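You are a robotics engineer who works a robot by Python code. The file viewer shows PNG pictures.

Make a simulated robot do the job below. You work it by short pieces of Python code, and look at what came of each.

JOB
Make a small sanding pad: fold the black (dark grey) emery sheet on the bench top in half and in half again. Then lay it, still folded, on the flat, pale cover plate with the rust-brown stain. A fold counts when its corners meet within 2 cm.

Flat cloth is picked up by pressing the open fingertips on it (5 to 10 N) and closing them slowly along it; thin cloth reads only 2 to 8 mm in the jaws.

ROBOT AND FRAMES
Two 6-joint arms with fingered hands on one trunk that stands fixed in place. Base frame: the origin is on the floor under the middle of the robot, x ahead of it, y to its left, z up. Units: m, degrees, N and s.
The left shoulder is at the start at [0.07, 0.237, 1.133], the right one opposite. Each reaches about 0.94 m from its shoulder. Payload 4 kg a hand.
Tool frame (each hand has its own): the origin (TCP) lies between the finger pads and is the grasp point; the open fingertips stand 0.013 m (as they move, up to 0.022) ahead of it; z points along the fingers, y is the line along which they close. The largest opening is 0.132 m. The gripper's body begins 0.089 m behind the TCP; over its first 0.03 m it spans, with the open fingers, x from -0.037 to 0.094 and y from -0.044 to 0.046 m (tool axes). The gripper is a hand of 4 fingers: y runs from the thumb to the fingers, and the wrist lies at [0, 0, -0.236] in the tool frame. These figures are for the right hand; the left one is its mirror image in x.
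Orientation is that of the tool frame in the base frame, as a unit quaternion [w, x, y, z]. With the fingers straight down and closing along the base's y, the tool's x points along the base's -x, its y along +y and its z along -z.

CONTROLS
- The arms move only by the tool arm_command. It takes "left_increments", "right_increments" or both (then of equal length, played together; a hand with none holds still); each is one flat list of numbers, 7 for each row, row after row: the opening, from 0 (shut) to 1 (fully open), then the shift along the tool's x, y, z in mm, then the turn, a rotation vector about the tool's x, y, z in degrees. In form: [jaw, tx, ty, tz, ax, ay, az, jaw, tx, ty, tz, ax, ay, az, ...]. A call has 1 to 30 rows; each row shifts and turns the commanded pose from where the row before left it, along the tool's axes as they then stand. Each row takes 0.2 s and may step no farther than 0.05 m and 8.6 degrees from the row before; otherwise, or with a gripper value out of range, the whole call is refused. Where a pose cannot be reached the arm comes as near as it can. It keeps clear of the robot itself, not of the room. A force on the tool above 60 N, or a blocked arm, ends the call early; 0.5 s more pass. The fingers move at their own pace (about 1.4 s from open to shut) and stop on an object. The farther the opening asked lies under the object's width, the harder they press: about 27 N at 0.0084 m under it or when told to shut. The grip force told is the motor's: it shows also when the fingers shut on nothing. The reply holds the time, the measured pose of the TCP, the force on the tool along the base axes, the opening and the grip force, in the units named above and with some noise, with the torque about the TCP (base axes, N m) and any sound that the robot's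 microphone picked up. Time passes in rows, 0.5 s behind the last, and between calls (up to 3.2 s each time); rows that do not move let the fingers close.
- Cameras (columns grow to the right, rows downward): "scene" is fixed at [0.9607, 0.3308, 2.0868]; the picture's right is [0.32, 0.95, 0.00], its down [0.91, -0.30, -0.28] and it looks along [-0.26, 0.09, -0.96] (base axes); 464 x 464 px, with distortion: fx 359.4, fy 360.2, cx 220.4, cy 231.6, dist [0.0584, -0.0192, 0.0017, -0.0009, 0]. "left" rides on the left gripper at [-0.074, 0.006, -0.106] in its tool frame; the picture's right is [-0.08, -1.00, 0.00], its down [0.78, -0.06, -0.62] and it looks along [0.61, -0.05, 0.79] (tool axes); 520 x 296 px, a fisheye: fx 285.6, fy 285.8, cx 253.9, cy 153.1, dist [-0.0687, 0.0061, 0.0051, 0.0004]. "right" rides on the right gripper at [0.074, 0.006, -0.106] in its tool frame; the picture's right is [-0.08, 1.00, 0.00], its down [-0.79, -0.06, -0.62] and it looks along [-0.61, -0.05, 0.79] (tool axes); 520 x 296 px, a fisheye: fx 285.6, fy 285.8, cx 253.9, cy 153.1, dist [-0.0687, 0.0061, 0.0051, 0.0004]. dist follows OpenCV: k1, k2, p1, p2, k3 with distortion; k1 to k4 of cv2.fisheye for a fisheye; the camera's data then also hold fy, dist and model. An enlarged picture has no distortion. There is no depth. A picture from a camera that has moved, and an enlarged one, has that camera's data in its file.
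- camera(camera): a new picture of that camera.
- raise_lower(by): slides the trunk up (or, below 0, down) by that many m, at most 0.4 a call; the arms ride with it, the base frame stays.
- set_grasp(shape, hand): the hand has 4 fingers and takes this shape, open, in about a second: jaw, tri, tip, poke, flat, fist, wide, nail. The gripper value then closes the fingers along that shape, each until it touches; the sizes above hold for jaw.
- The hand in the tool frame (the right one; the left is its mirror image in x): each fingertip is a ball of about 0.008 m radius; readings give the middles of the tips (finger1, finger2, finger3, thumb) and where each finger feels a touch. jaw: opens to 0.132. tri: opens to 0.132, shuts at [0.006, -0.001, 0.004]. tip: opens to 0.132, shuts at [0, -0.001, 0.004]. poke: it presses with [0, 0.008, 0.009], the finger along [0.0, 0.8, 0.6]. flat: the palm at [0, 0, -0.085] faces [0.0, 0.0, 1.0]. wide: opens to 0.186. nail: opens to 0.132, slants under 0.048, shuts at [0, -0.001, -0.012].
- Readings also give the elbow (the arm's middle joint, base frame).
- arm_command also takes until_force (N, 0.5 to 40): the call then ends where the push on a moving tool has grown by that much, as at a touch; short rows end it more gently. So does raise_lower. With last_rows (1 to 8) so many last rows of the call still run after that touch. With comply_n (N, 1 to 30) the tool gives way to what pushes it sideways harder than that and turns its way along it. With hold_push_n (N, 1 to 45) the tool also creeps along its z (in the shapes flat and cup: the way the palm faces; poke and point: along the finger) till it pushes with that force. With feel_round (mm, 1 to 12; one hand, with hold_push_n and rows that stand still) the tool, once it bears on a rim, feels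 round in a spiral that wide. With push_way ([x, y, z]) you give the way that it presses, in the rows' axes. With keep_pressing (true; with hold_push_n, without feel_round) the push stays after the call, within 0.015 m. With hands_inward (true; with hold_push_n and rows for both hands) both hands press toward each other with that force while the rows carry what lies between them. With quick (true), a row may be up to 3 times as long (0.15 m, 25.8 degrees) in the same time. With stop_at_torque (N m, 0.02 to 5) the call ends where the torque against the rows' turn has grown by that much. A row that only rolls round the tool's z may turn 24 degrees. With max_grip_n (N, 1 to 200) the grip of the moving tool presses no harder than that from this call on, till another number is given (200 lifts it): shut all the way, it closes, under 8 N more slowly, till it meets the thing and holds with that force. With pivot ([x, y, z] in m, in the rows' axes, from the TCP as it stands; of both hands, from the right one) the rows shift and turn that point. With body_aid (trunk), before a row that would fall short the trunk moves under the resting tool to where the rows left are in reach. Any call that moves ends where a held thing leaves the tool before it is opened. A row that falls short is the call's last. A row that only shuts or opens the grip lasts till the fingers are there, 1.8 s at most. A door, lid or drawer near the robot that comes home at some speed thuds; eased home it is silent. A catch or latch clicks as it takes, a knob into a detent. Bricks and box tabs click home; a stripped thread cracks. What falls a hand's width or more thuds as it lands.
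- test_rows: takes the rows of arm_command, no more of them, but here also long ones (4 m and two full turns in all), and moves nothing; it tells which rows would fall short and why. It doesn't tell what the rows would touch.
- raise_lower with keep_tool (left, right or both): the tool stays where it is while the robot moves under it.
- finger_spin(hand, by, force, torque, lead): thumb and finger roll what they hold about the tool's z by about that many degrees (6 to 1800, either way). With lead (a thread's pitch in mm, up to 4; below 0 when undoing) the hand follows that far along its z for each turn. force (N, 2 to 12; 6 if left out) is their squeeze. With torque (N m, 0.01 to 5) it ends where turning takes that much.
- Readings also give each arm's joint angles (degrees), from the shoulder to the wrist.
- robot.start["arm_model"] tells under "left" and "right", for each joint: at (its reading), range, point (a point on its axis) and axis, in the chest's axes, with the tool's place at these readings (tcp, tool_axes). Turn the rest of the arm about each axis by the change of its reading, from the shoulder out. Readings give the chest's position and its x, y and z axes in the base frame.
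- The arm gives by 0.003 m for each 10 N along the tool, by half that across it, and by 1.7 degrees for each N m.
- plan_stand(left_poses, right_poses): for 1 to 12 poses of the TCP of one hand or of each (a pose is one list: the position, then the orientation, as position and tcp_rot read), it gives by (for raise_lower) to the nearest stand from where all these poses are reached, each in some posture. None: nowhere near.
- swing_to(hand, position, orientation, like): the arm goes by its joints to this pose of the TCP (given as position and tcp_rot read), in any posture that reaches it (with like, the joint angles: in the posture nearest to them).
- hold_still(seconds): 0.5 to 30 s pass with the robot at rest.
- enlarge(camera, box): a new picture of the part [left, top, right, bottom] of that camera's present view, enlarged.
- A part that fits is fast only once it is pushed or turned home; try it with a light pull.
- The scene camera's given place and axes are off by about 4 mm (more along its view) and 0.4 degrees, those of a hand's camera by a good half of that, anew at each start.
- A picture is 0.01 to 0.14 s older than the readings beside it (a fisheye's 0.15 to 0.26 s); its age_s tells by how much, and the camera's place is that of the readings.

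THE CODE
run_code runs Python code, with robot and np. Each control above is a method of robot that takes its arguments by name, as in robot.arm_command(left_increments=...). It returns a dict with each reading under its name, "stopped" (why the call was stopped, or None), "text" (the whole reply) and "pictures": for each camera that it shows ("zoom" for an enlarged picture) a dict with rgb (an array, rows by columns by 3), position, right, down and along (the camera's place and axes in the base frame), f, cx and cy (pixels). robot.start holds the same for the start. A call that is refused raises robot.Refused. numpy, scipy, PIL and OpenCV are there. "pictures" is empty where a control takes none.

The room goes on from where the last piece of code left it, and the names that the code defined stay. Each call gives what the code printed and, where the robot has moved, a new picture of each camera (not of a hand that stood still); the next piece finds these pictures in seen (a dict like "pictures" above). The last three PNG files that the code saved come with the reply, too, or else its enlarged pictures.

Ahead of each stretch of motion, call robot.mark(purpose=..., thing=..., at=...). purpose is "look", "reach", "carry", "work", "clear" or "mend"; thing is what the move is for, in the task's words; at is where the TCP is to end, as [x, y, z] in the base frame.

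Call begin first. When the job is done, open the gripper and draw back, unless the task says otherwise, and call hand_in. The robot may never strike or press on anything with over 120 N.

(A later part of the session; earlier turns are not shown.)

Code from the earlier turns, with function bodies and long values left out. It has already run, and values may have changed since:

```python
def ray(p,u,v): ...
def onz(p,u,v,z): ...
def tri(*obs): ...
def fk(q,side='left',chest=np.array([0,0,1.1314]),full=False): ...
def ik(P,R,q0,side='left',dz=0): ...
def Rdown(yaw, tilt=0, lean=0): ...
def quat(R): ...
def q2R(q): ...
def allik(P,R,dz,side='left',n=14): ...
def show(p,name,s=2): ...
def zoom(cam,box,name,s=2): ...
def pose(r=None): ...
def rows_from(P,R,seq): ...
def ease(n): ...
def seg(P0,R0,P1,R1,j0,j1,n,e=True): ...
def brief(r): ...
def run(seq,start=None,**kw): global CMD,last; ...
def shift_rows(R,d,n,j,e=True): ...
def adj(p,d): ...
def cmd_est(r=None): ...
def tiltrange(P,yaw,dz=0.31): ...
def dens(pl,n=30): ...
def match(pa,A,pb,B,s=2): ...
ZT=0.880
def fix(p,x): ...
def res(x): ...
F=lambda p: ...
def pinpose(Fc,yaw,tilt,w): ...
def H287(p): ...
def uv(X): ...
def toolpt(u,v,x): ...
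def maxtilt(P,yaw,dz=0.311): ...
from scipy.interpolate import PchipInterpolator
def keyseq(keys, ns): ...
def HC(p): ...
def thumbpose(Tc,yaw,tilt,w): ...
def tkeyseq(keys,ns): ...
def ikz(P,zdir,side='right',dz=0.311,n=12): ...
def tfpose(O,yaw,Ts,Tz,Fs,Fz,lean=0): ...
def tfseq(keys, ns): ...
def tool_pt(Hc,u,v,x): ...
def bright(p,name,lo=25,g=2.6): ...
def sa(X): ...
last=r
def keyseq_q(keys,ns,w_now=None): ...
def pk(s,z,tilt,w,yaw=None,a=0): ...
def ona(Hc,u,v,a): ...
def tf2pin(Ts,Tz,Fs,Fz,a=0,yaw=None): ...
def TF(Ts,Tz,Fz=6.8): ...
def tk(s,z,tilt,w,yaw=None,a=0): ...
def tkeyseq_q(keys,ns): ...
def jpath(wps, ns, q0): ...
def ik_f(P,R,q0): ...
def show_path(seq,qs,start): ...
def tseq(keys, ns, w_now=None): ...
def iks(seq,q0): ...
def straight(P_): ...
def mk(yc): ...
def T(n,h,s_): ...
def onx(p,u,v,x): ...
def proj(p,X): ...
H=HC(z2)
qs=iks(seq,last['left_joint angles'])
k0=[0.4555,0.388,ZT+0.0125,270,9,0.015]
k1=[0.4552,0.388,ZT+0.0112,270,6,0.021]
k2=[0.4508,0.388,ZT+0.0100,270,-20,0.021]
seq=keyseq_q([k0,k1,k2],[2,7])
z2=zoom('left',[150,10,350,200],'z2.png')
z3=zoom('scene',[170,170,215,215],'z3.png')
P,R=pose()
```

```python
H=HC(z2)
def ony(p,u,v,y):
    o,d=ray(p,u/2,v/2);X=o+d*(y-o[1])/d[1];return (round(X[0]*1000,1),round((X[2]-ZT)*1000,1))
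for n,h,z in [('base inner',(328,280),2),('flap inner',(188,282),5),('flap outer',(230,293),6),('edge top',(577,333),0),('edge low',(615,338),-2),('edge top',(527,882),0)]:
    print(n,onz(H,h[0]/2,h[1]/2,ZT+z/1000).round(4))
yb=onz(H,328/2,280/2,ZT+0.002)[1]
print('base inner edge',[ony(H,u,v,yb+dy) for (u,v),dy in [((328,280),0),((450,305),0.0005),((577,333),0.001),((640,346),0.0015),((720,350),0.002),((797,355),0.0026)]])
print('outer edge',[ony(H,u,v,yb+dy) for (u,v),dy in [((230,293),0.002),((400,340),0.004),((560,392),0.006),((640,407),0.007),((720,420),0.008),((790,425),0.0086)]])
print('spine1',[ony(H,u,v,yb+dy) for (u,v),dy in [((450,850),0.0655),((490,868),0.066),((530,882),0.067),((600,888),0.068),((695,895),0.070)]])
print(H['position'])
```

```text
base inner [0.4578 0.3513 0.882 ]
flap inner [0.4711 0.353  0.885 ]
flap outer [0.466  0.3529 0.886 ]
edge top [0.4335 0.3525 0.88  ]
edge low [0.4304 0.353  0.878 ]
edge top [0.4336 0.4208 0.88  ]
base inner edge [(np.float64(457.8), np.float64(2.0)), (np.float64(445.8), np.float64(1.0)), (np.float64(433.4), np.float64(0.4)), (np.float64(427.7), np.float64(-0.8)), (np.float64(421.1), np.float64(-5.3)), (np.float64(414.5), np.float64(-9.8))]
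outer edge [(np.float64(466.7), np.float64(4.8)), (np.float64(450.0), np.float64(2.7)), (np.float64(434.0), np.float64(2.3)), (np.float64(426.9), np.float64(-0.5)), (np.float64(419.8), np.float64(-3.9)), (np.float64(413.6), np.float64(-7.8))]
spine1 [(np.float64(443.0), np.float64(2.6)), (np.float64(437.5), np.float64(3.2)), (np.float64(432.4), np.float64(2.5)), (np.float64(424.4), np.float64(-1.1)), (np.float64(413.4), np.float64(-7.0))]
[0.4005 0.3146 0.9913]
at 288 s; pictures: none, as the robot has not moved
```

```python
k0=[0.4508,0.388,ZT+0.0100,270,-20,0.021]
k1=[0.4457,0.388,ZT+0.0104,270,-32,0.021]
k2=[0.4580,0.388,ZT+0.0125,270,0,0.021]
seq=keyseq_q([k0,k1,k2],[4,7])
qs=iks(seq,last['left_joint angles']);show_path(seq,qs,CMD)
robot.mark(purpose='mend',thing='second fold of the emery sheet',at=[float(x) for x in seq[-1][0]])
r=run(seq,start=CMD)
z2=zoom('left',[150,10,350,200],'z2.png');bright(z2,'z2.png',lo=15,g=2.0)
z3=zoom('scene',[170,170,215,215],'z3.png');bright(z3,'z3.png',lo=15,g=1.8)
P,R=pose()
for t in last['left_fingertips']: print((P+R@np.array(t)).round(4))
```

```text
[-18.  33. 109.  27. -66.  11.] P [0.431 0.388 0.888] T [0.413 0.388 0.876] Flow [0.45  0.365 0.89 ] w 21 step 1 1.9
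[-21.  33. 109.  26. -60.  12.] P [0.429 0.388 0.887] T [0.413 0.388 0.874] Flow [0.448 0.365 0.89 ] w 21 step 2 4.1
[-24.  34. 110.  24. -53.  14.] P [0.428 0.388 0.885] T [0.412 0.388 0.872] Flow [0.446 0.365 0.89 ] w 21 step 2 4.1
[-25.  34. 110.  23. -50.  14.] P [0.427 0.388 0.885] T [0.412 0.388 0.871] Flow [0.446 0.365 0.89 ] w 21 step 1 1.9
[-24.  34. 110.  24. -53.  14.] P [0.428 0.388 0.886] T [0.412 0.388 0.872] Flow [0.446 0.365 0.891] w 21 step 1 1.8
[-21.  34. 110.  26. -60.  12.] P [0.429 0.388 0.887] T [0.413 0.388 0.875] Flow [0.448 0.365 0.891] w 21 step 2 4.6
[-17.  33. 108.  28. -70.  10.] P [0.431 0.388 0.89 ] T [0.413 0.388 0.879] Flow [0.451 0.365 0.891] w 21 step 3 6.3
[-11.  31. 106.  28. -80.   8.] P [0.434 0.388 0.893] T [0.415 0.388 0.884] Flow [0.453 0.365 0.892] w 21 step 4 6.8
[ -6.  29. 102.  28. -89.   6.] P [0.437 0.388 0.895] T [0.417 0.388 0.889] Flow [0.456 0.365 0.892] w 21 step 4 6.3
[ -2.  27.  99.  27. -94.   4.] P [0.439 0.388 0.897] T [0.418 0.388 0.892] Flow [0.457 0.365 0.892] w 21 step 3 4.6
[ -1.  26.  98.  27. -97.   4.] P [0.44  0.388 0.898] T [0.419 0.388 0.894] Flow [0.458 0.365 0.892] w 21 step 1 1.8
t 291.0 stop None P [0.4368, 0.3877, 0.8965] q [-0.001, 0.707, 0.707, -0.003] F [-0.3, 0.0, 2.0] open 0.0218 grip 0.1
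  tips [[-0.0227, 0.0182, 0.0049], [-0.0001, 0.0185, 0.005], [0.0232, 0.019, 0.0052], [-0.0003, -0.0194, 0.002]] joints [-1.1, 26.5, 0.0, 98.2, 26.9, -96.5, 3.8]
  | left joints allow a turn about the tool's z of: [170.0, -160.0]
[0.455  0.365  0.8916]
[0.4553 0.3876 0.8914]
[0.4558 0.4109 0.8911]
[0.4174 0.3874 0.8946]
at 291 s; pictures: scene, left, z2.png, z3.png
```

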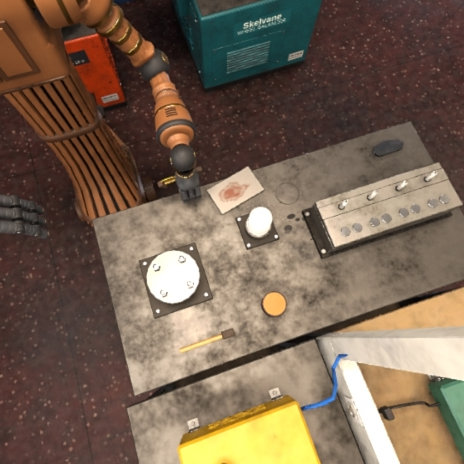

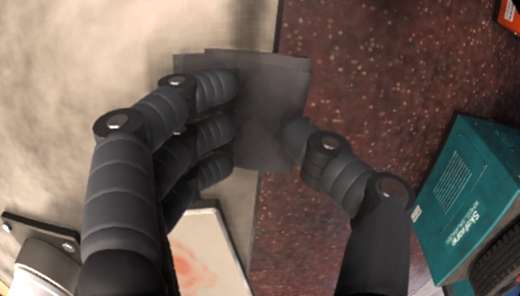

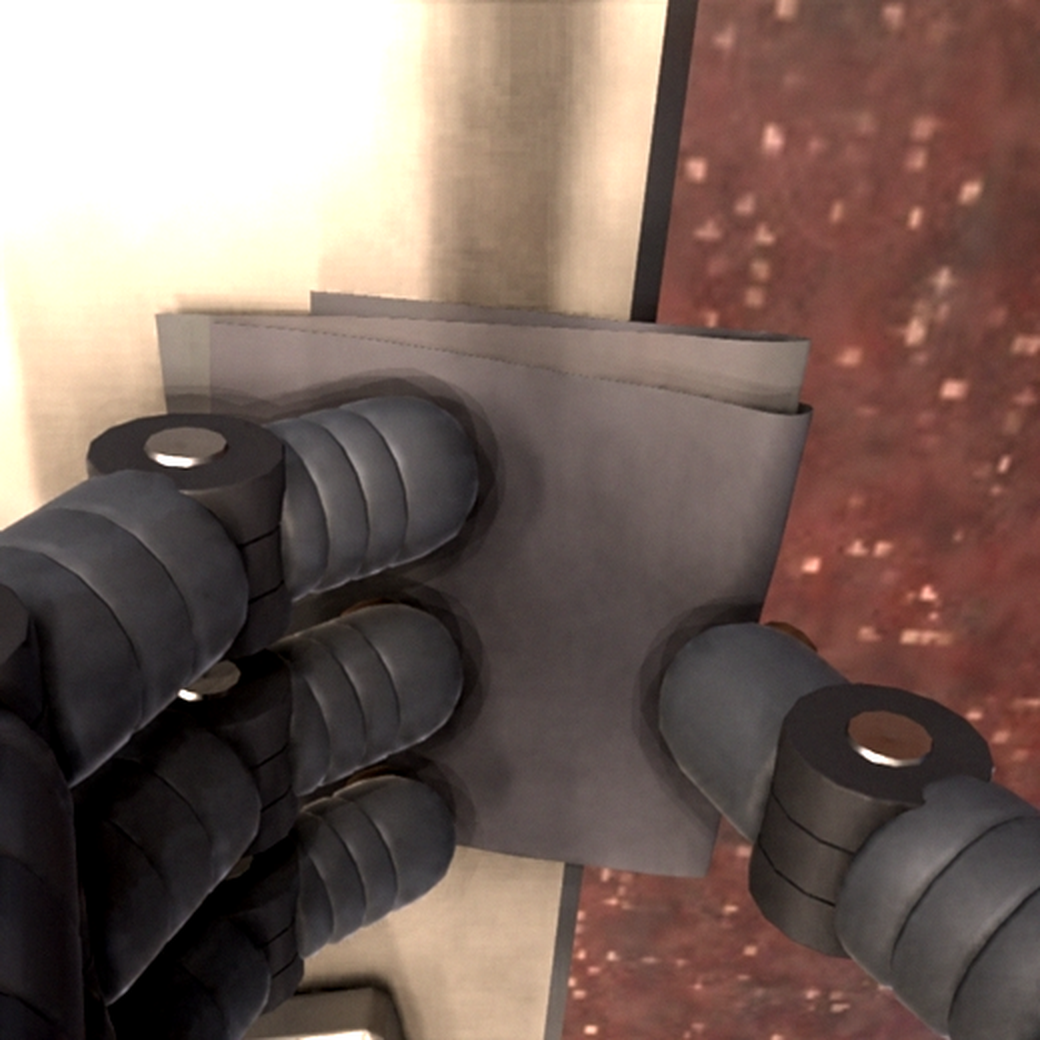

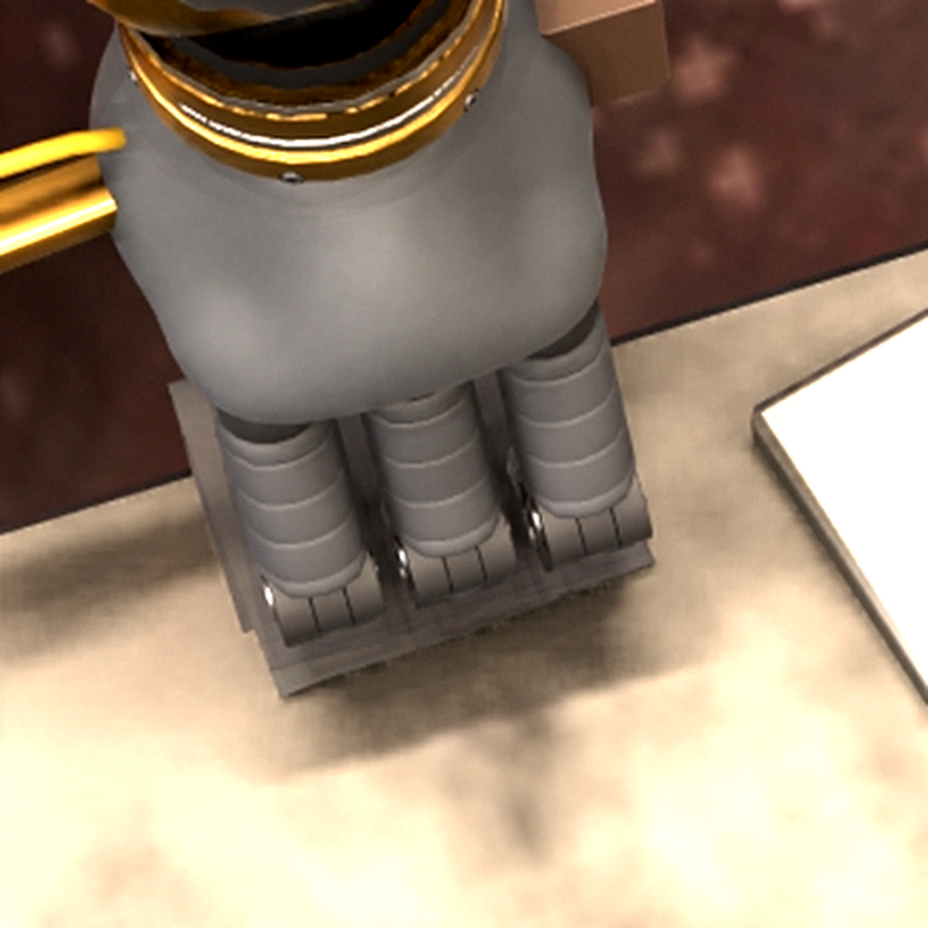

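```python
H=HC(z2)
for n,h,z in [('base inner',(311,291),2),('flap inner',(156,314),5),('flap outer',(210,321),6),('edge top',(631,318),0),('edge low',(658,321),-2),('edge top',(563,865),0)]:
    print(n,onz(H,h[0]/2,h[1]/2,ZT+z/1000).round(4))
yb=onz(H,311/2,291/2,ZT+0.002)[1]
f=lambda L:[tuple(float(x) for x in ony(H,u,v,yb+dy)) for (u,v),dy in L]
print('base inner edge',f([((311,291),0),((450,304),0.0007),((631,320),0.0015),((720,329),0.002),((810,339),0.0026)]))
print('outer edge',f([((210,321),0.002),((400,344),0.004),((560,371),0.006),((660,389),0.007),((760,410),0.008),((812,410),0.0086)]))
print('spine1',f([((460,847),0.0655),((563,862),0.067),((630,872),0.068),((708,877),0.070)]))
print(H['position'])
```

```text
base inner [0.4653 0.3525 0.882 ]
flap inner [0.4791 0.3548 0.885 ]
flap outer [0.474  0.3547 0.886 ]
edge top [0.435  0.3533 0.88  ]
edge low [0.4321 0.354  0.878 ]
edge top [0.4352 0.4239 0.88  ]
base inner edge [(465.3, 2.0), (452.4, 0.3), (434.8, -1.8), (425.8, -2.8), (416.4, -3.8)]
outer edge [(473.9, 6.5), (456.9, 2.9), (441.4, 1.2), (431.4, 1.2), (421.3, 2.2), (415.5, -0.5)]
spine1 [(448.7, 4.3), (435.7, 4.3), (427.1, 4.4), (416.5, 2.3)]
[0.4472 0.3154 1.0027]
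at 291 s; pictures: none, as the robot has not moved
```

```python
Pa=pinpose([0.4555,0.388,ZT+0.0125],270,0,0.021)[0]
P0,R0=CMD
keys=[[*P0,270,0,0.021],[*Pa,270,0,0.021],[Pa[0],Pa[1],Pa[2]+0.027,270,0,0.021],[0.392,0.387,0.922,260,-40,0.036]]
seq=tseq(keys,[2,3,8])
qs=iks(seq,last['left_joint angles']);show_path(seq,qs,CMD)
robot.mark(purpose='reach',thing='folded emery sheet',at=[0.419,0.387,0.884])
r=run(seq,start=CMD)
z2=zoom('left',[110,10,290,190],'z2.png');bright(z2,'z2.png',lo=10,g=1.7)
z3=zoom('scene',[177,177,207,207],'z3.png');bright(z3,'z3.png',lo=15,g=1.8)
```

```text
[ -1.  26.  98.  27. -97.   4.] P [0.438 0.388 0.898] T [0.418 0.388 0.894] Flow [0.457 0.365 0.892] w 21 step 1 0.0
[ -1.  27.  99.  27. -96.   4.] P [0.437 0.388 0.898] T [0.416 0.388 0.894] Flow [0.456 0.365 0.892] w 21 step 1 0.0
[ -1.  27. 100.  27. -97.   4.] P [0.437 0.388 0.904] T [0.416 0.388 0.9  ] Flow [0.456 0.365 0.9  ] w 21 step 7 0.0
[ -1.  28. 101.  28. -99.   5.] P [0.437 0.388 0.918] T [0.416 0.388 0.914] Flow [0.456 0.365 0.912] w 21 step 13 0.0
[  -1.   29.  102.   29. -100.    6.] P [0.437 0.388 0.924] T [0.416 0.388 0.92 ] Flow [0.456 0.365 0.92 ] w 21 step 7 0.0
[ -3.  30. 104.  30. -98.   6.] P [0.435 0.388 0.924] T [0.415 0.388 0.92 ] Flow [0.454 0.365 0.92 ] w 21 step 2 1.8
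[ -7.  32. 107.  31. -92.   8.] P [0.43  0.388 0.924] T [0.41  0.388 0.918] Flow [0.448 0.364 0.921] w 21 step 5 4.7
[-13.  36. 112.  33. -82.   9.] P [0.423 0.388 0.924] T [0.401 0.389 0.915] Flow [0.443 0.364 0.923] w 26 step 7 6.6
[-21.  41. 115.  33. -69.  12.] P [0.414 0.387 0.923] T [0.394 0.389 0.912] Flow [0.434 0.363 0.926] w 26 step 8 7.6
[-29.  45. 117.  32. -55.  15.] P [0.406 0.387 0.923] T [0.385 0.39  0.907] Flow [0.427 0.362 0.929] w 31 step 8 7.6
[-35.  48. 117.  29. -43.  17.] P [0.399 0.387 0.922] T [0.378 0.39  0.904] Flow [0.42  0.361 0.933] w 36 step 7 6.6
[-38.  49. 117.  26. -34.  20.] P [0.394 0.387 0.922] T [0.375 0.39  0.902] Flow [0.413 0.36  0.934] w 36 step 5 4.7
[-40.  49. 117.  24. -31.  21.] P [0.392 0.387 0.922] T [0.373 0.39  0.901] Flow [0.411 0.36  0.935] w 36 step 2 1.8
t 294.1 stop None P [0.3891, 0.3877, 0.9199] q [0.26, 0.72, 0.606, 0.215] F [-0.4, 0.3, 0.5] open 0.035 grip 0.1
  tips [[-0.0228, 0.026, 0.0056], [0.0, 0.0265, 0.0071], [0.0229, 0.0266, 0.0059], [0.0003, -0.0265, 0.0027]] joints [-40.3, 49.9, 0.0, 116.8, 24.6, -31.0, 21.2]
  | left joints allow a turn about the tool's z of: [190.0, -150.0]
at 294 s; pictures: scene, left, z2.png, z3.png
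```

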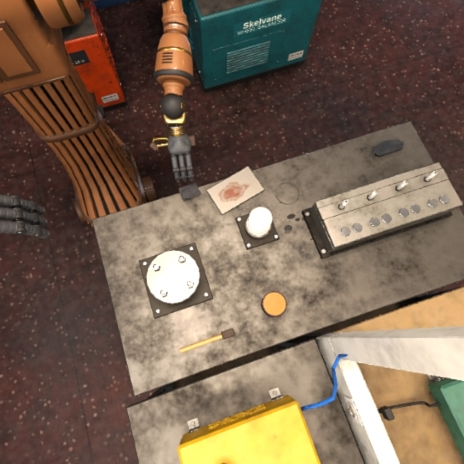

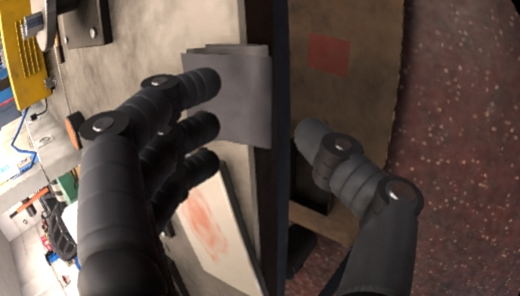

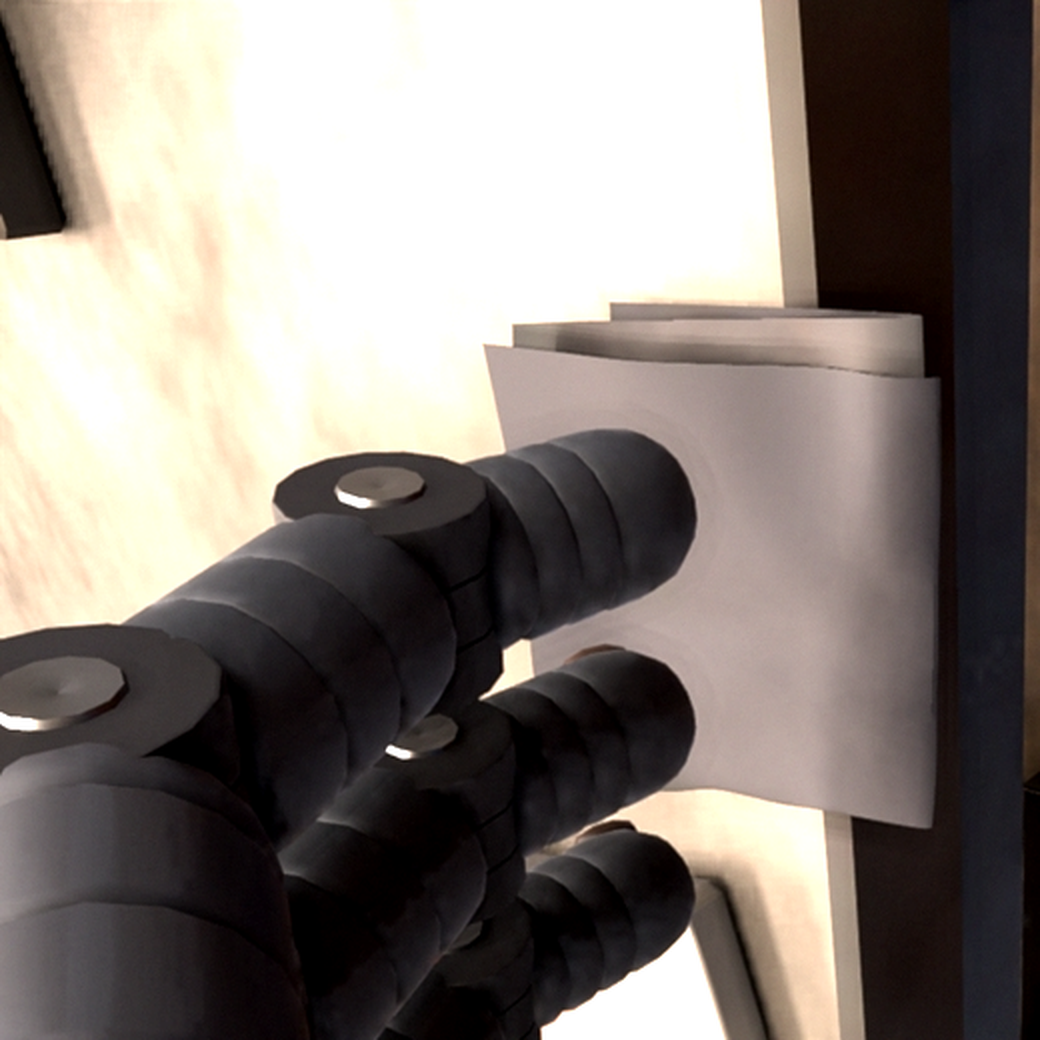

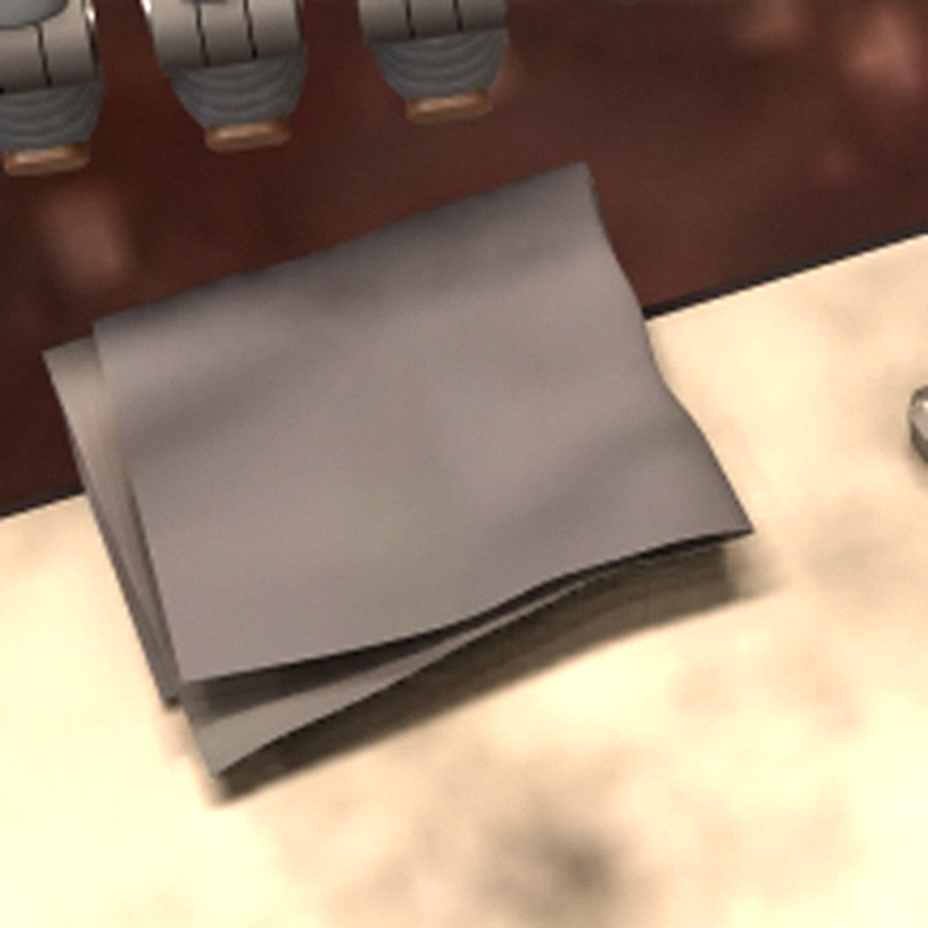

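```python
H=HC(z2);S=adj(z3,[-.008,.004,0])
bi=T('base inner',(610,304),(165,703))
fi=T('flap inner',(513,326),(217,776))
fo=T('flap outer',(484,345),(183,682))
si=T('spine inner',(922,316),(44,354))
so=T('spine outer',(940,378),(94,322))
fc=T('fold corner',(932,828),(584,162))
print('edge',onz(H,783/2,305/2,ZT).round(4),onz(S,78/2,494/2,ZT).round(4))
for n,a_,b_ in [('bi-fi',bi,fi),('bi-fo',bi,fo),('fi-fo',fi,fo)]: print(n,round(np.linalg.norm(a_-b_)*1000,1))
print('flap sp1 end',[(z,onz(S,752/2,531/2,ZT+z/1000).round(4).tolist(),proj(H,onz(S,752/2,531/2,ZT+z/1000))) for z in (5,10,15,20)])
z4=zoom('left',[165,25,235,95],'z4.png');bright(z4,'z4.png',lo=5,g=1.3)
z5=zoom('left',[170,110,260,170],'z5.png');bright(z5,'z5.png',lo=5,g=1.5)
```

```text
base inner [0.465  0.3549 0.8815] z mm 1.5 [0.0008, 0.0008]
flap inner [0.4782 0.3577 0.8883] z mm 8.3 [0.0006, 0.0006]
flap outer [0.4704 0.3574 0.8993] z mm 19.3 [0.0009, 0.0009]
spine inner [0.4161 0.3541 0.8756] z mm -4.4 [0.0007, 0.0007]
spine outer [0.4138 0.361  0.8753] z mm -4.7 [0.0009, 0.0009]
fold corner [0.4139 0.4217 0.8793] z mm -0.7 [0.0013, 0.0013]
edge [0.4342 0.3541 0.88  ] [0.4363 0.352  0.88  ]
bi-fi 15.1
bi-fo 18.8
fi-fo 13.5
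flap sp1 end [(5, [0.4677, 0.4248, 0.885], (645, 757)), (10, [0.4697, 0.4245, 0.89], (613, 764)), (15, [0.4717, 0.4241, 0.895], (581, 770)), (20, [0.4737, 0.4237, 0.9], (548, 777))]
at 294 s; pictures: z4.png, z5.png
```

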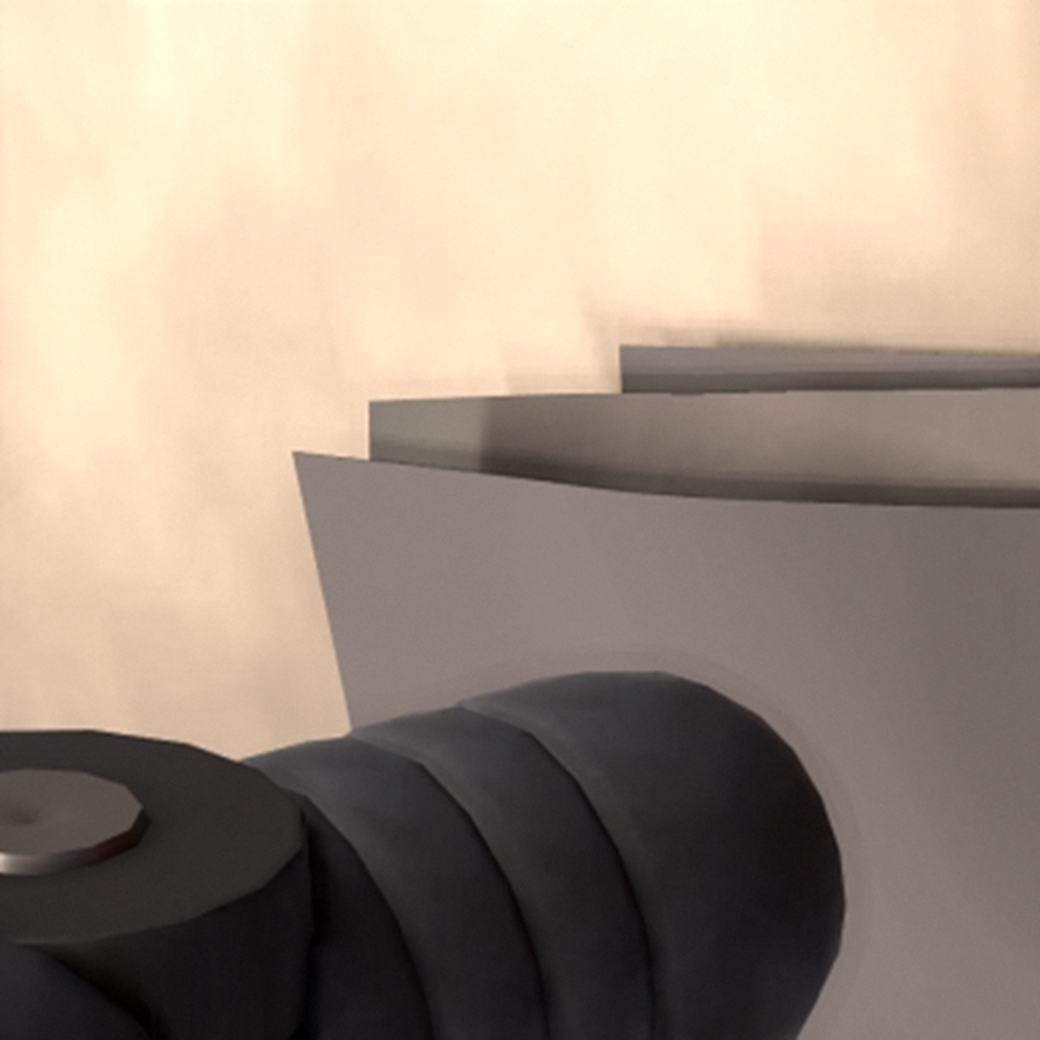

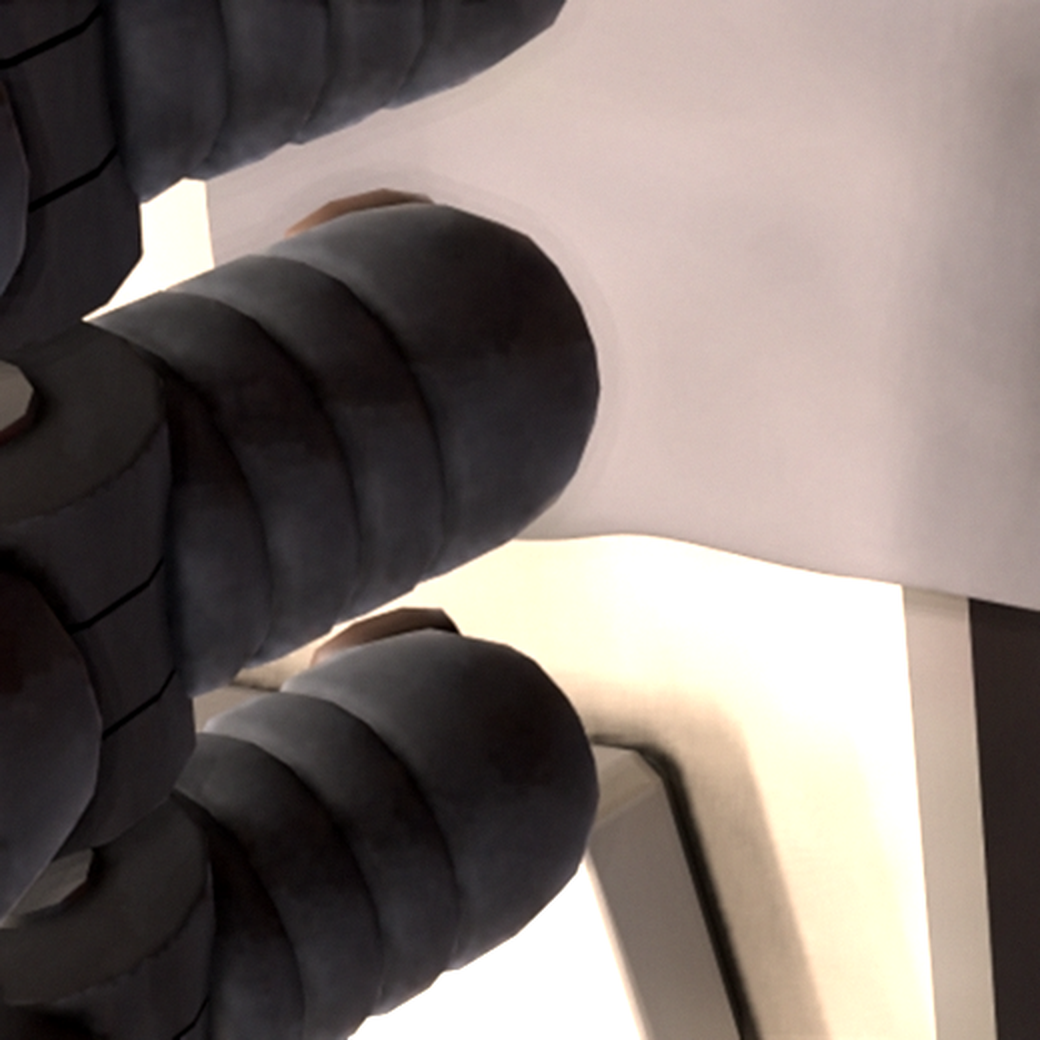

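```python
z6=zoom('left',[170,30,280,70],'z6.png');bright(z6,'z6.png',lo=5,g=1.5)
z7=zoom('scene',[176,186,192,204],'z7.png');bright(z7,'z7.png',lo=15,g=2.0)
z8=zoom('scene',[190,180,206,198],'z8.png');bright(z8,'z8.png',lo=15,g=2.0)
print(H['position'])
```

```text
[0.3151 0.326  1.0094]
at 294 s; pictures: z6.png, z7.png, z8.png
```

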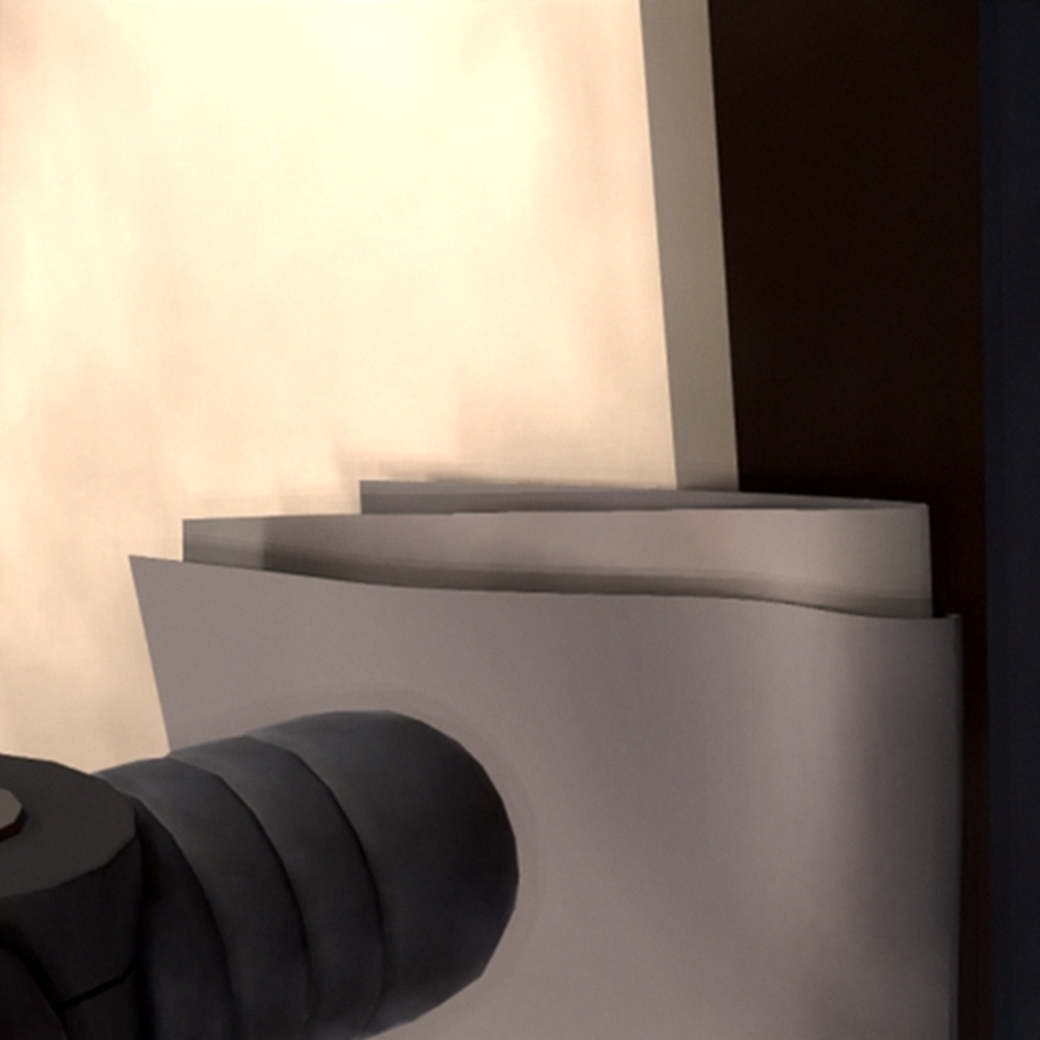

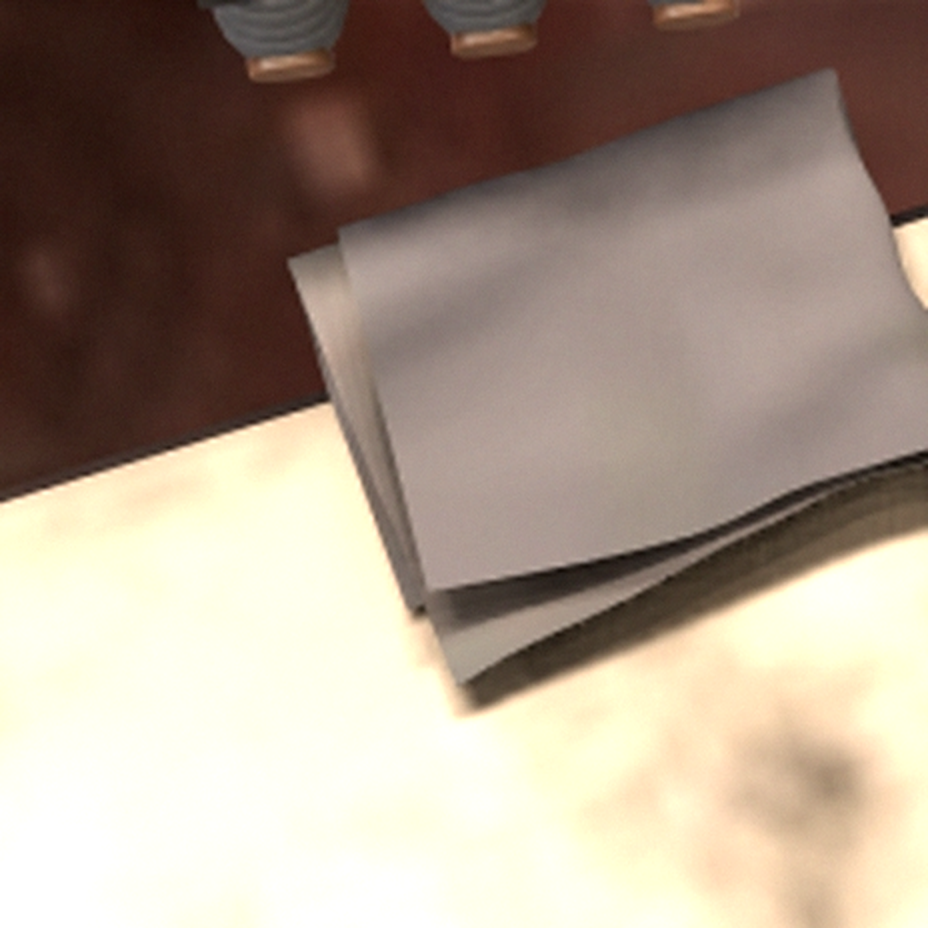

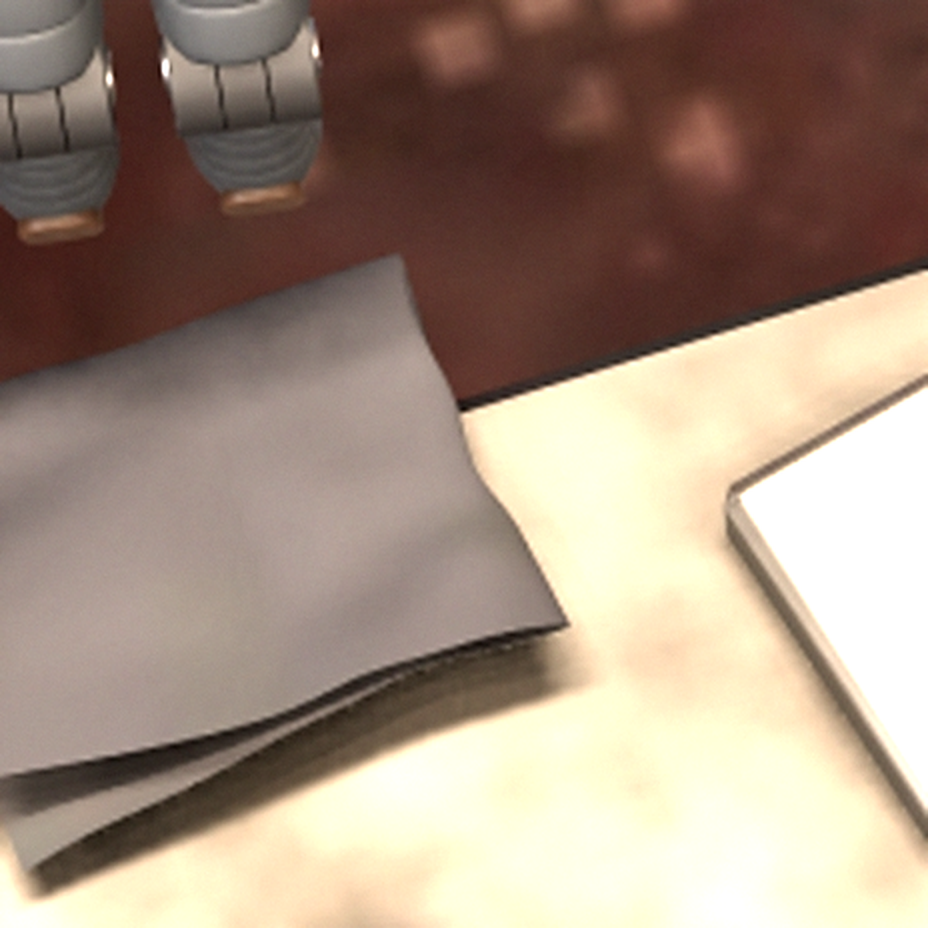

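```python
H6=HC(z6);S7=adj(z7,[-.008,.004,0]);S8=adj(z8,[-.008,.004,0])
def dens(L,n=200):
    L=np.array(L,float);t=np.r_[0,np.cumsum(np.linalg.norm(np.diff(L,axis=0),axis=1))]
    return PchipInterpolator(t,L,axis=0)(np.linspace(0,t[-1],n))
def profile(Hc,hl,Sc,sl):
    # shift the hand camera in y so that both ends meet, then intersect
    def gap(Hc,h,s_):
        o1,d1=ray(Hc,h[0]/2,h[1]/2);o2,d2=ray(Sc,s_[0]/2,s_[1]/2);n=np.cross(d1,d2);n/=np.linalg.norm(n);return (o2-o1)@n/n[1]
    g0,g1=gap(Hc,hl[0],sl[0]),gap(Hc,hl[-1],sl[-1]);print('end gaps',round(g0*1e3,2),round(g1*1e3,2))
    SD=dens(sl,300);out=[]
    HD=dens(hl,14)
    for i,h in enumerate(HD):
        Hs=adj(Hc,[0,g0+(g1-g0)*i/13,0]);k=np.argmin([abs(gap(Hs,h,s_)) for s_ in SD])
        X,e=tri((Hs,h[0]/2,h[1]/2),(Sc,SD[k][0]/2,SD[k][1]/2));out.append((round(float(X[0])*1000,1),round(float(X[2]-ZT)*1000,1)))
    return out
print('outer',profile(H6,[(962,615),(900,618),(850,613),(790,603),(720,597),(600,593),(480,590),(380,583),(280,573),(200,563),(129,555)],S7,[(338,231),(349,280),(362,330),(376,385),(391,440),(405,490),(417,540),(430,590)]))
print('inner',profile(H6,[(928,504),(860,508),(760,509),(640,509),(500,512),(360,514),(260,517),(183,520)],S7,[(288,262),(312,320),(340,390),(372,465),(402,540),(428,605),(460,684)]))
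print('base',profile(H6,[(928,504),(830,497),(740,491),(600,486),(480,483),(360,480)],S7,[(288,262),(310,330),(335,400),(360,470),(385,540),(411,612)]))
for n,c,s_ in [('fi',(460,684),(470,716))]: print(onz(S7,c[0]/2,c[1]/2,ZT+.0083).round(4),onz(S7,s_[0]/2,s_[1]/2,ZT).round(4))
print('sp1 end',[onz(S8,568/2,625/2,ZT+z/1000).round(4) for z in (10,15,20)],'shadow',onz(S8,575/2,690/2,ZT).round(4))
```

```text
end gaps -1.8 -1.33
outer [(414.0, -5.2), (416.8, -1.8), (420.9, -0.3), (425.8, 0.5), (430.0, 2.3), (433.8, 4.6), (437.5, 7.1), (441.2, 9.6), (445.2, 11.8), (449.9, 13.4), (455.0, 14.8), (460.0, 16.4), (465.1, 17.9), (470.6, 19.3)]
end gaps -1.58 -1.2
inner [(416.2, -4.7), (419.4, -2.6), (423.7, -2.0), (428.3, -1.5), (433.0, -0.9), (438.3, -0.8), (444.0, -0.9), (448.7, 0.3), (453.5, 1.4), (458.5, 2.5), (463.6, 3.6), (468.5, 5.0), (473.5, 6.6), (478.3, 8.3)]
end gaps -1.58 -1.27
base [(416.2, -4.7), (419.4, -4.1), (422.8, -3.8), (426.4, -3.6), (430.3, -3.6), (434.1, -3.4), (437.9, -3.0), (441.7, -2.6), (445.3, -1.9), (449.2, -1.3), (452.9, -0.5), (456.9, 0.1), (461.0, 0.7), (465.2, 1.3)]
[0.4782 0.3568 0.8883] [0.4791 0.3569 0.88  ]
sp1 end [array([0.4699, 0.4247, 0.89  ]), array([0.4719, 0.4243, 0.895 ]), array([0.4739, 0.4239, 0.9   ])] shadow [0.4738 0.4237 0.88  ]
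at 294 s; pictures: none, as the robot has not moved
```

```python
P0,R0=CMD
W=0.028
Pu=pinpose([0.4685,0.388,ZT+0.044],270,-4,W)[0];Pd=pinpose([0.4685,0.388,ZT+0.0115],270,-4,W)[0]
keys=[[*P0,260,-40,0.036],[*Pu,270,-4,W],[*Pd,270,-4,W]]
seq=tseq(keys,[8,5])
qs=iks(seq,last['left_joint angles']);show_path(seq,qs,CMD)
robot.mark(purpose='mend',thing='second fold of the emery sheet',at=[float(x) for x in Pd])
r=run(seq,start=CMD)
z2=zoom('left',[150,10,350,200],'z2.png');bright(z2,'z2.png',lo=15,g=2.0)
P,R=pose()
for t in last['left_fingertips']: print((P+R@np.array(t)).round(4))
```

```text
[-38.  49. 117.  26. -34.  20.] P [0.394 0.387 0.922] T [0.375 0.39  0.902] Flow [0.414 0.36  0.934] w 36 step 2 1.6
[-35.  48. 117.  29. -42.  18.] P [0.4   0.387 0.923] T [0.38  0.39  0.904] Flow [0.421 0.361 0.933] w 36 step 6 4.2
[-29.  45. 117.  32. -53.  15.] P [0.409 0.387 0.924] T [0.387 0.39  0.907] Flow [0.431 0.361 0.932] w 36 step 9 6.0
[-22.  41. 115.  33. -66.  12.] P [0.419 0.388 0.925] T [0.397 0.389 0.911] Flow [0.441 0.362 0.929] w 32 step 10 6.9
[-14.  37. 112.  33. -78.  10.] P [0.429 0.388 0.926] T [0.407 0.389 0.916] Flow [0.45  0.363 0.927] w 28 step 10 6.9
[ -8.  33. 108.  31. -88.   8.] P [0.438 0.388 0.927] T [0.415 0.388 0.919] Flow [0.46  0.364 0.925] w 28 step 9 6.0
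[ -4.  30. 105.  30. -94.   7.] P [0.444 0.388 0.927] T [0.42  0.388 0.921] Flow [0.466 0.365 0.924] w 28 step 6 4.2
[ -2.  30. 104.  30. -96.   7.] P [0.446 0.388 0.927] T [0.423 0.388 0.922] Flow [0.468 0.365 0.924] w 28 step 2 1.6
[ -2.  29. 103.  29. -95.   7.] P [0.446 0.388 0.924] T [0.423 0.388 0.918] Flow [0.468 0.365 0.921] w 28 step 3 0.0
[ -2.  29. 102.  29. -94.   6.] P [0.446 0.388 0.916] T [0.423 0.388 0.91 ] Flow [0.468 0.365 0.913] w 28 step 8 0.0
[ -2.  28. 101.  28. -93.   5.] P [0.446 0.388 0.906] T [0.423 0.388 0.901] Flow [0.468 0.365 0.903] w 28 step 10 0.0
[ -3.  27. 100.  27. -92.   5.] P [0.446 0.388 0.898] T [0.423 0.388 0.893] Flow [0.468 0.365 0.895] w 28 step 8 0.0
[ -3.  27.  99.  27. -92.   4.] P [0.446 0.388 0.895] T [0.423 0.388 0.889] Flow [0.468 0.365 0.892] w 28 step 3 0.0
t 297.2 stop None P [0.4428, 0.3893, 0.8943] q [0.022, 0.706, 0.708, 0.023] F [-0.1, 1.2, 3.0] open 0.0269 grip 0.0
  tips [[-0.0235, 0.0212, 0.0052], [0.0, 0.022, 0.0049], [0.0228, 0.0218, 0.0049], [-0.0001, -0.0232, 0.0039]] joints [-2.9, 27.1, 0.0, 99.5, 26.9, -91.9, 4.5]
  | left joints allow a turn about the tool's z of: [170.0, -160.0]
[0.4644 0.3659 0.8904]
[0.4651 0.3894 0.8908]
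[0.4648 0.4122 0.8908]
[0.4199 0.3891 0.8889]
at 297 s; pictures: scene, left, z2.png
```

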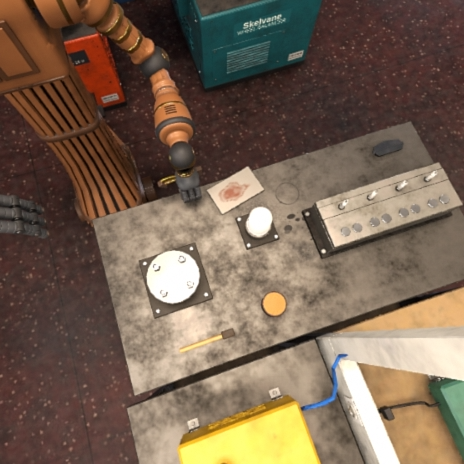

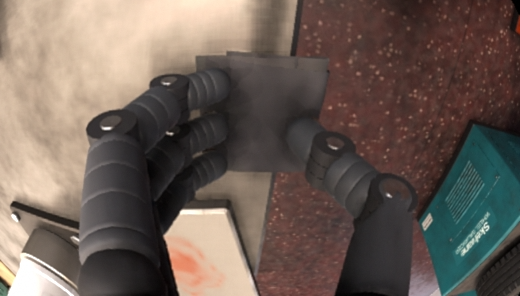

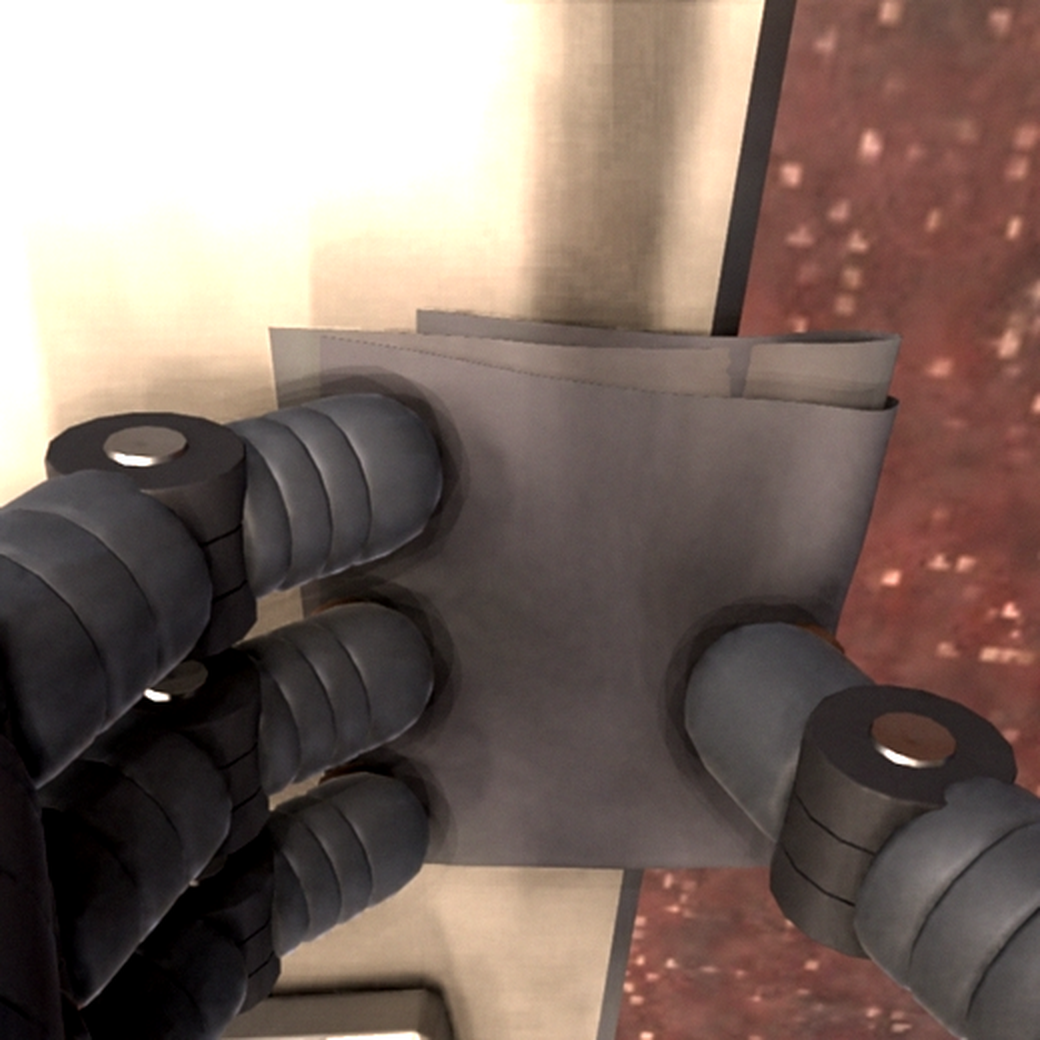

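```python
H=HC(z2)
for n,h,z in [('base inner',(417,310),2),('flap inner',(270,327),3),('flap outer',(320,335),4),('edge top',(712,333),0),('edge low',(740,335),-2),('f1',(365,472),10.5),('f2',(368,672),10.5),('spine inner',(901,336),-3),('spine outer',(898,402),-3)]:
    print(n,onz(H,h[0]/2,h[1]/2,ZT+z/1000).round(4))
```

```text
base inner [0.4614 0.3537 0.882 ]
flap inner [0.475  0.3563 0.883 ]
flap outer [0.4701 0.3562 0.884 ]
edge top [0.4338 0.3537 0.88  ]
edge low [0.431  0.3542 0.878 ]
f1 [0.4648 0.3663 0.8905]
f2 [0.4647 0.3886 0.8905]
spine inner [0.4156 0.3531 0.877 ]
spine outer [0.4143 0.3594 0.877 ]
at 297 s; pictures: none, as the robot has not moved
```

```python
k0=[0.4685,0.388,ZT+0.0115,270,-4,W]
k1=[0.4535,0.388,ZT+0.0120,270,-8,W]
k2=[0.4467,0.388,ZT+0.0112,270,-38,W]
seq=keyseq_q([k0,k1,k2],[4,6])
qs=iks(seq,last['left_joint angles']);show_path(seq,qs,CMD)
robot.mark(purpose='mend',thing='second fold of the emery sheet',at=[float(x) for x in seq[-1][0]])
r=run(seq,start=CMD)
z2=zoom('left',[150,10,350,200],'z2.png');bright(z2,'z2.png',lo=15,g=2.0)
z3=zoom('scene',[175,175,210,210],'z3.png');bright(z3,'z3.png',lo=15,g=1.8)
P,R=pose()
for t in last['left_fingertips']: print((P+R@np.array(t)).round(4))
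```

```text
[ -3.  27. 100.  27. -91.   5.] P [0.444 0.388 0.895] T [0.421 0.388 0.889] Flow [0.466 0.365 0.892] w 28 step 2 0.3
[ -5.  28. 101.  28. -90.   5.] P [0.44  0.388 0.895] T [0.416 0.388 0.889] Flow [0.462 0.365 0.892] w 28 step 5 0.9
[ -6.  29. 103.  28. -88.   6.] P [0.434 0.388 0.894] T [0.411 0.388 0.888] Flow [0.457 0.365 0.892] w 28 step 5 1.3
[ -8.  30. 104.  28. -86.   7.] P [0.431 0.388 0.894] T [0.408 0.388 0.887] Flow [0.454 0.365 0.892] w 28 step 3 1.5
[-11.  31. 106.  29. -81.   8.] P [0.429 0.388 0.893] T [0.406 0.388 0.884] Flow [0.452 0.365 0.892] w 28 step 2 3.3
[-16.  32. 108.  28. -73.  10.] P [0.428 0.388 0.89 ] T [0.406 0.388 0.879] Flow [0.45  0.365 0.892] w 28 step 3 5.9
[-21.  34. 110.  26. -62.  12.] P [0.427 0.388 0.887] T [0.406 0.388 0.874] Flow [0.449 0.365 0.892] w 28 step 3 7.0
[-25.  34. 110.  24. -52.  14.] P [0.426 0.388 0.884] T [0.408 0.388 0.869] Flow [0.448 0.365 0.891] w 28 step 3 6.7
[-27.  33. 109.  21. -44.  15.] P [0.426 0.388 0.882] T [0.409 0.388 0.865] Flow [0.447 0.365 0.891] w 28 step 2 5.1
[-28.  33. 109.  20. -41.  16.] P [0.426 0.388 0.882] T [0.41  0.388 0.864] Flow [0.447 0.365 0.891] w 28 step 1 2.0
t 299.7 stop None P [0.4229, 0.3876, 0.8798] q [0.229, 0.669, 0.67, 0.227] F [0.3, -0.3, 2.0] open 0.0275 grip 0.0
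  tips [[-0.0235, 0.0218, 0.0055], [0.0, 0.022, 0.0049], [0.0228, 0.0218, 0.0049], [-0.0001, -0.0232, 0.0039]] joints [-28.8, 33.5, 0.0, 109.4, 19.7, -41.1, 16.3]
  | left joints allow a turn about the tool's z of: [180.0, -150.0]
[0.4435 0.3641 0.8888]
[0.4433 0.3876 0.8893]
[0.4431 0.4104 0.8892]
[0.4069 0.3874 0.8626]
at 300 s; pictures: scene, left, z2.png, z3.png
```

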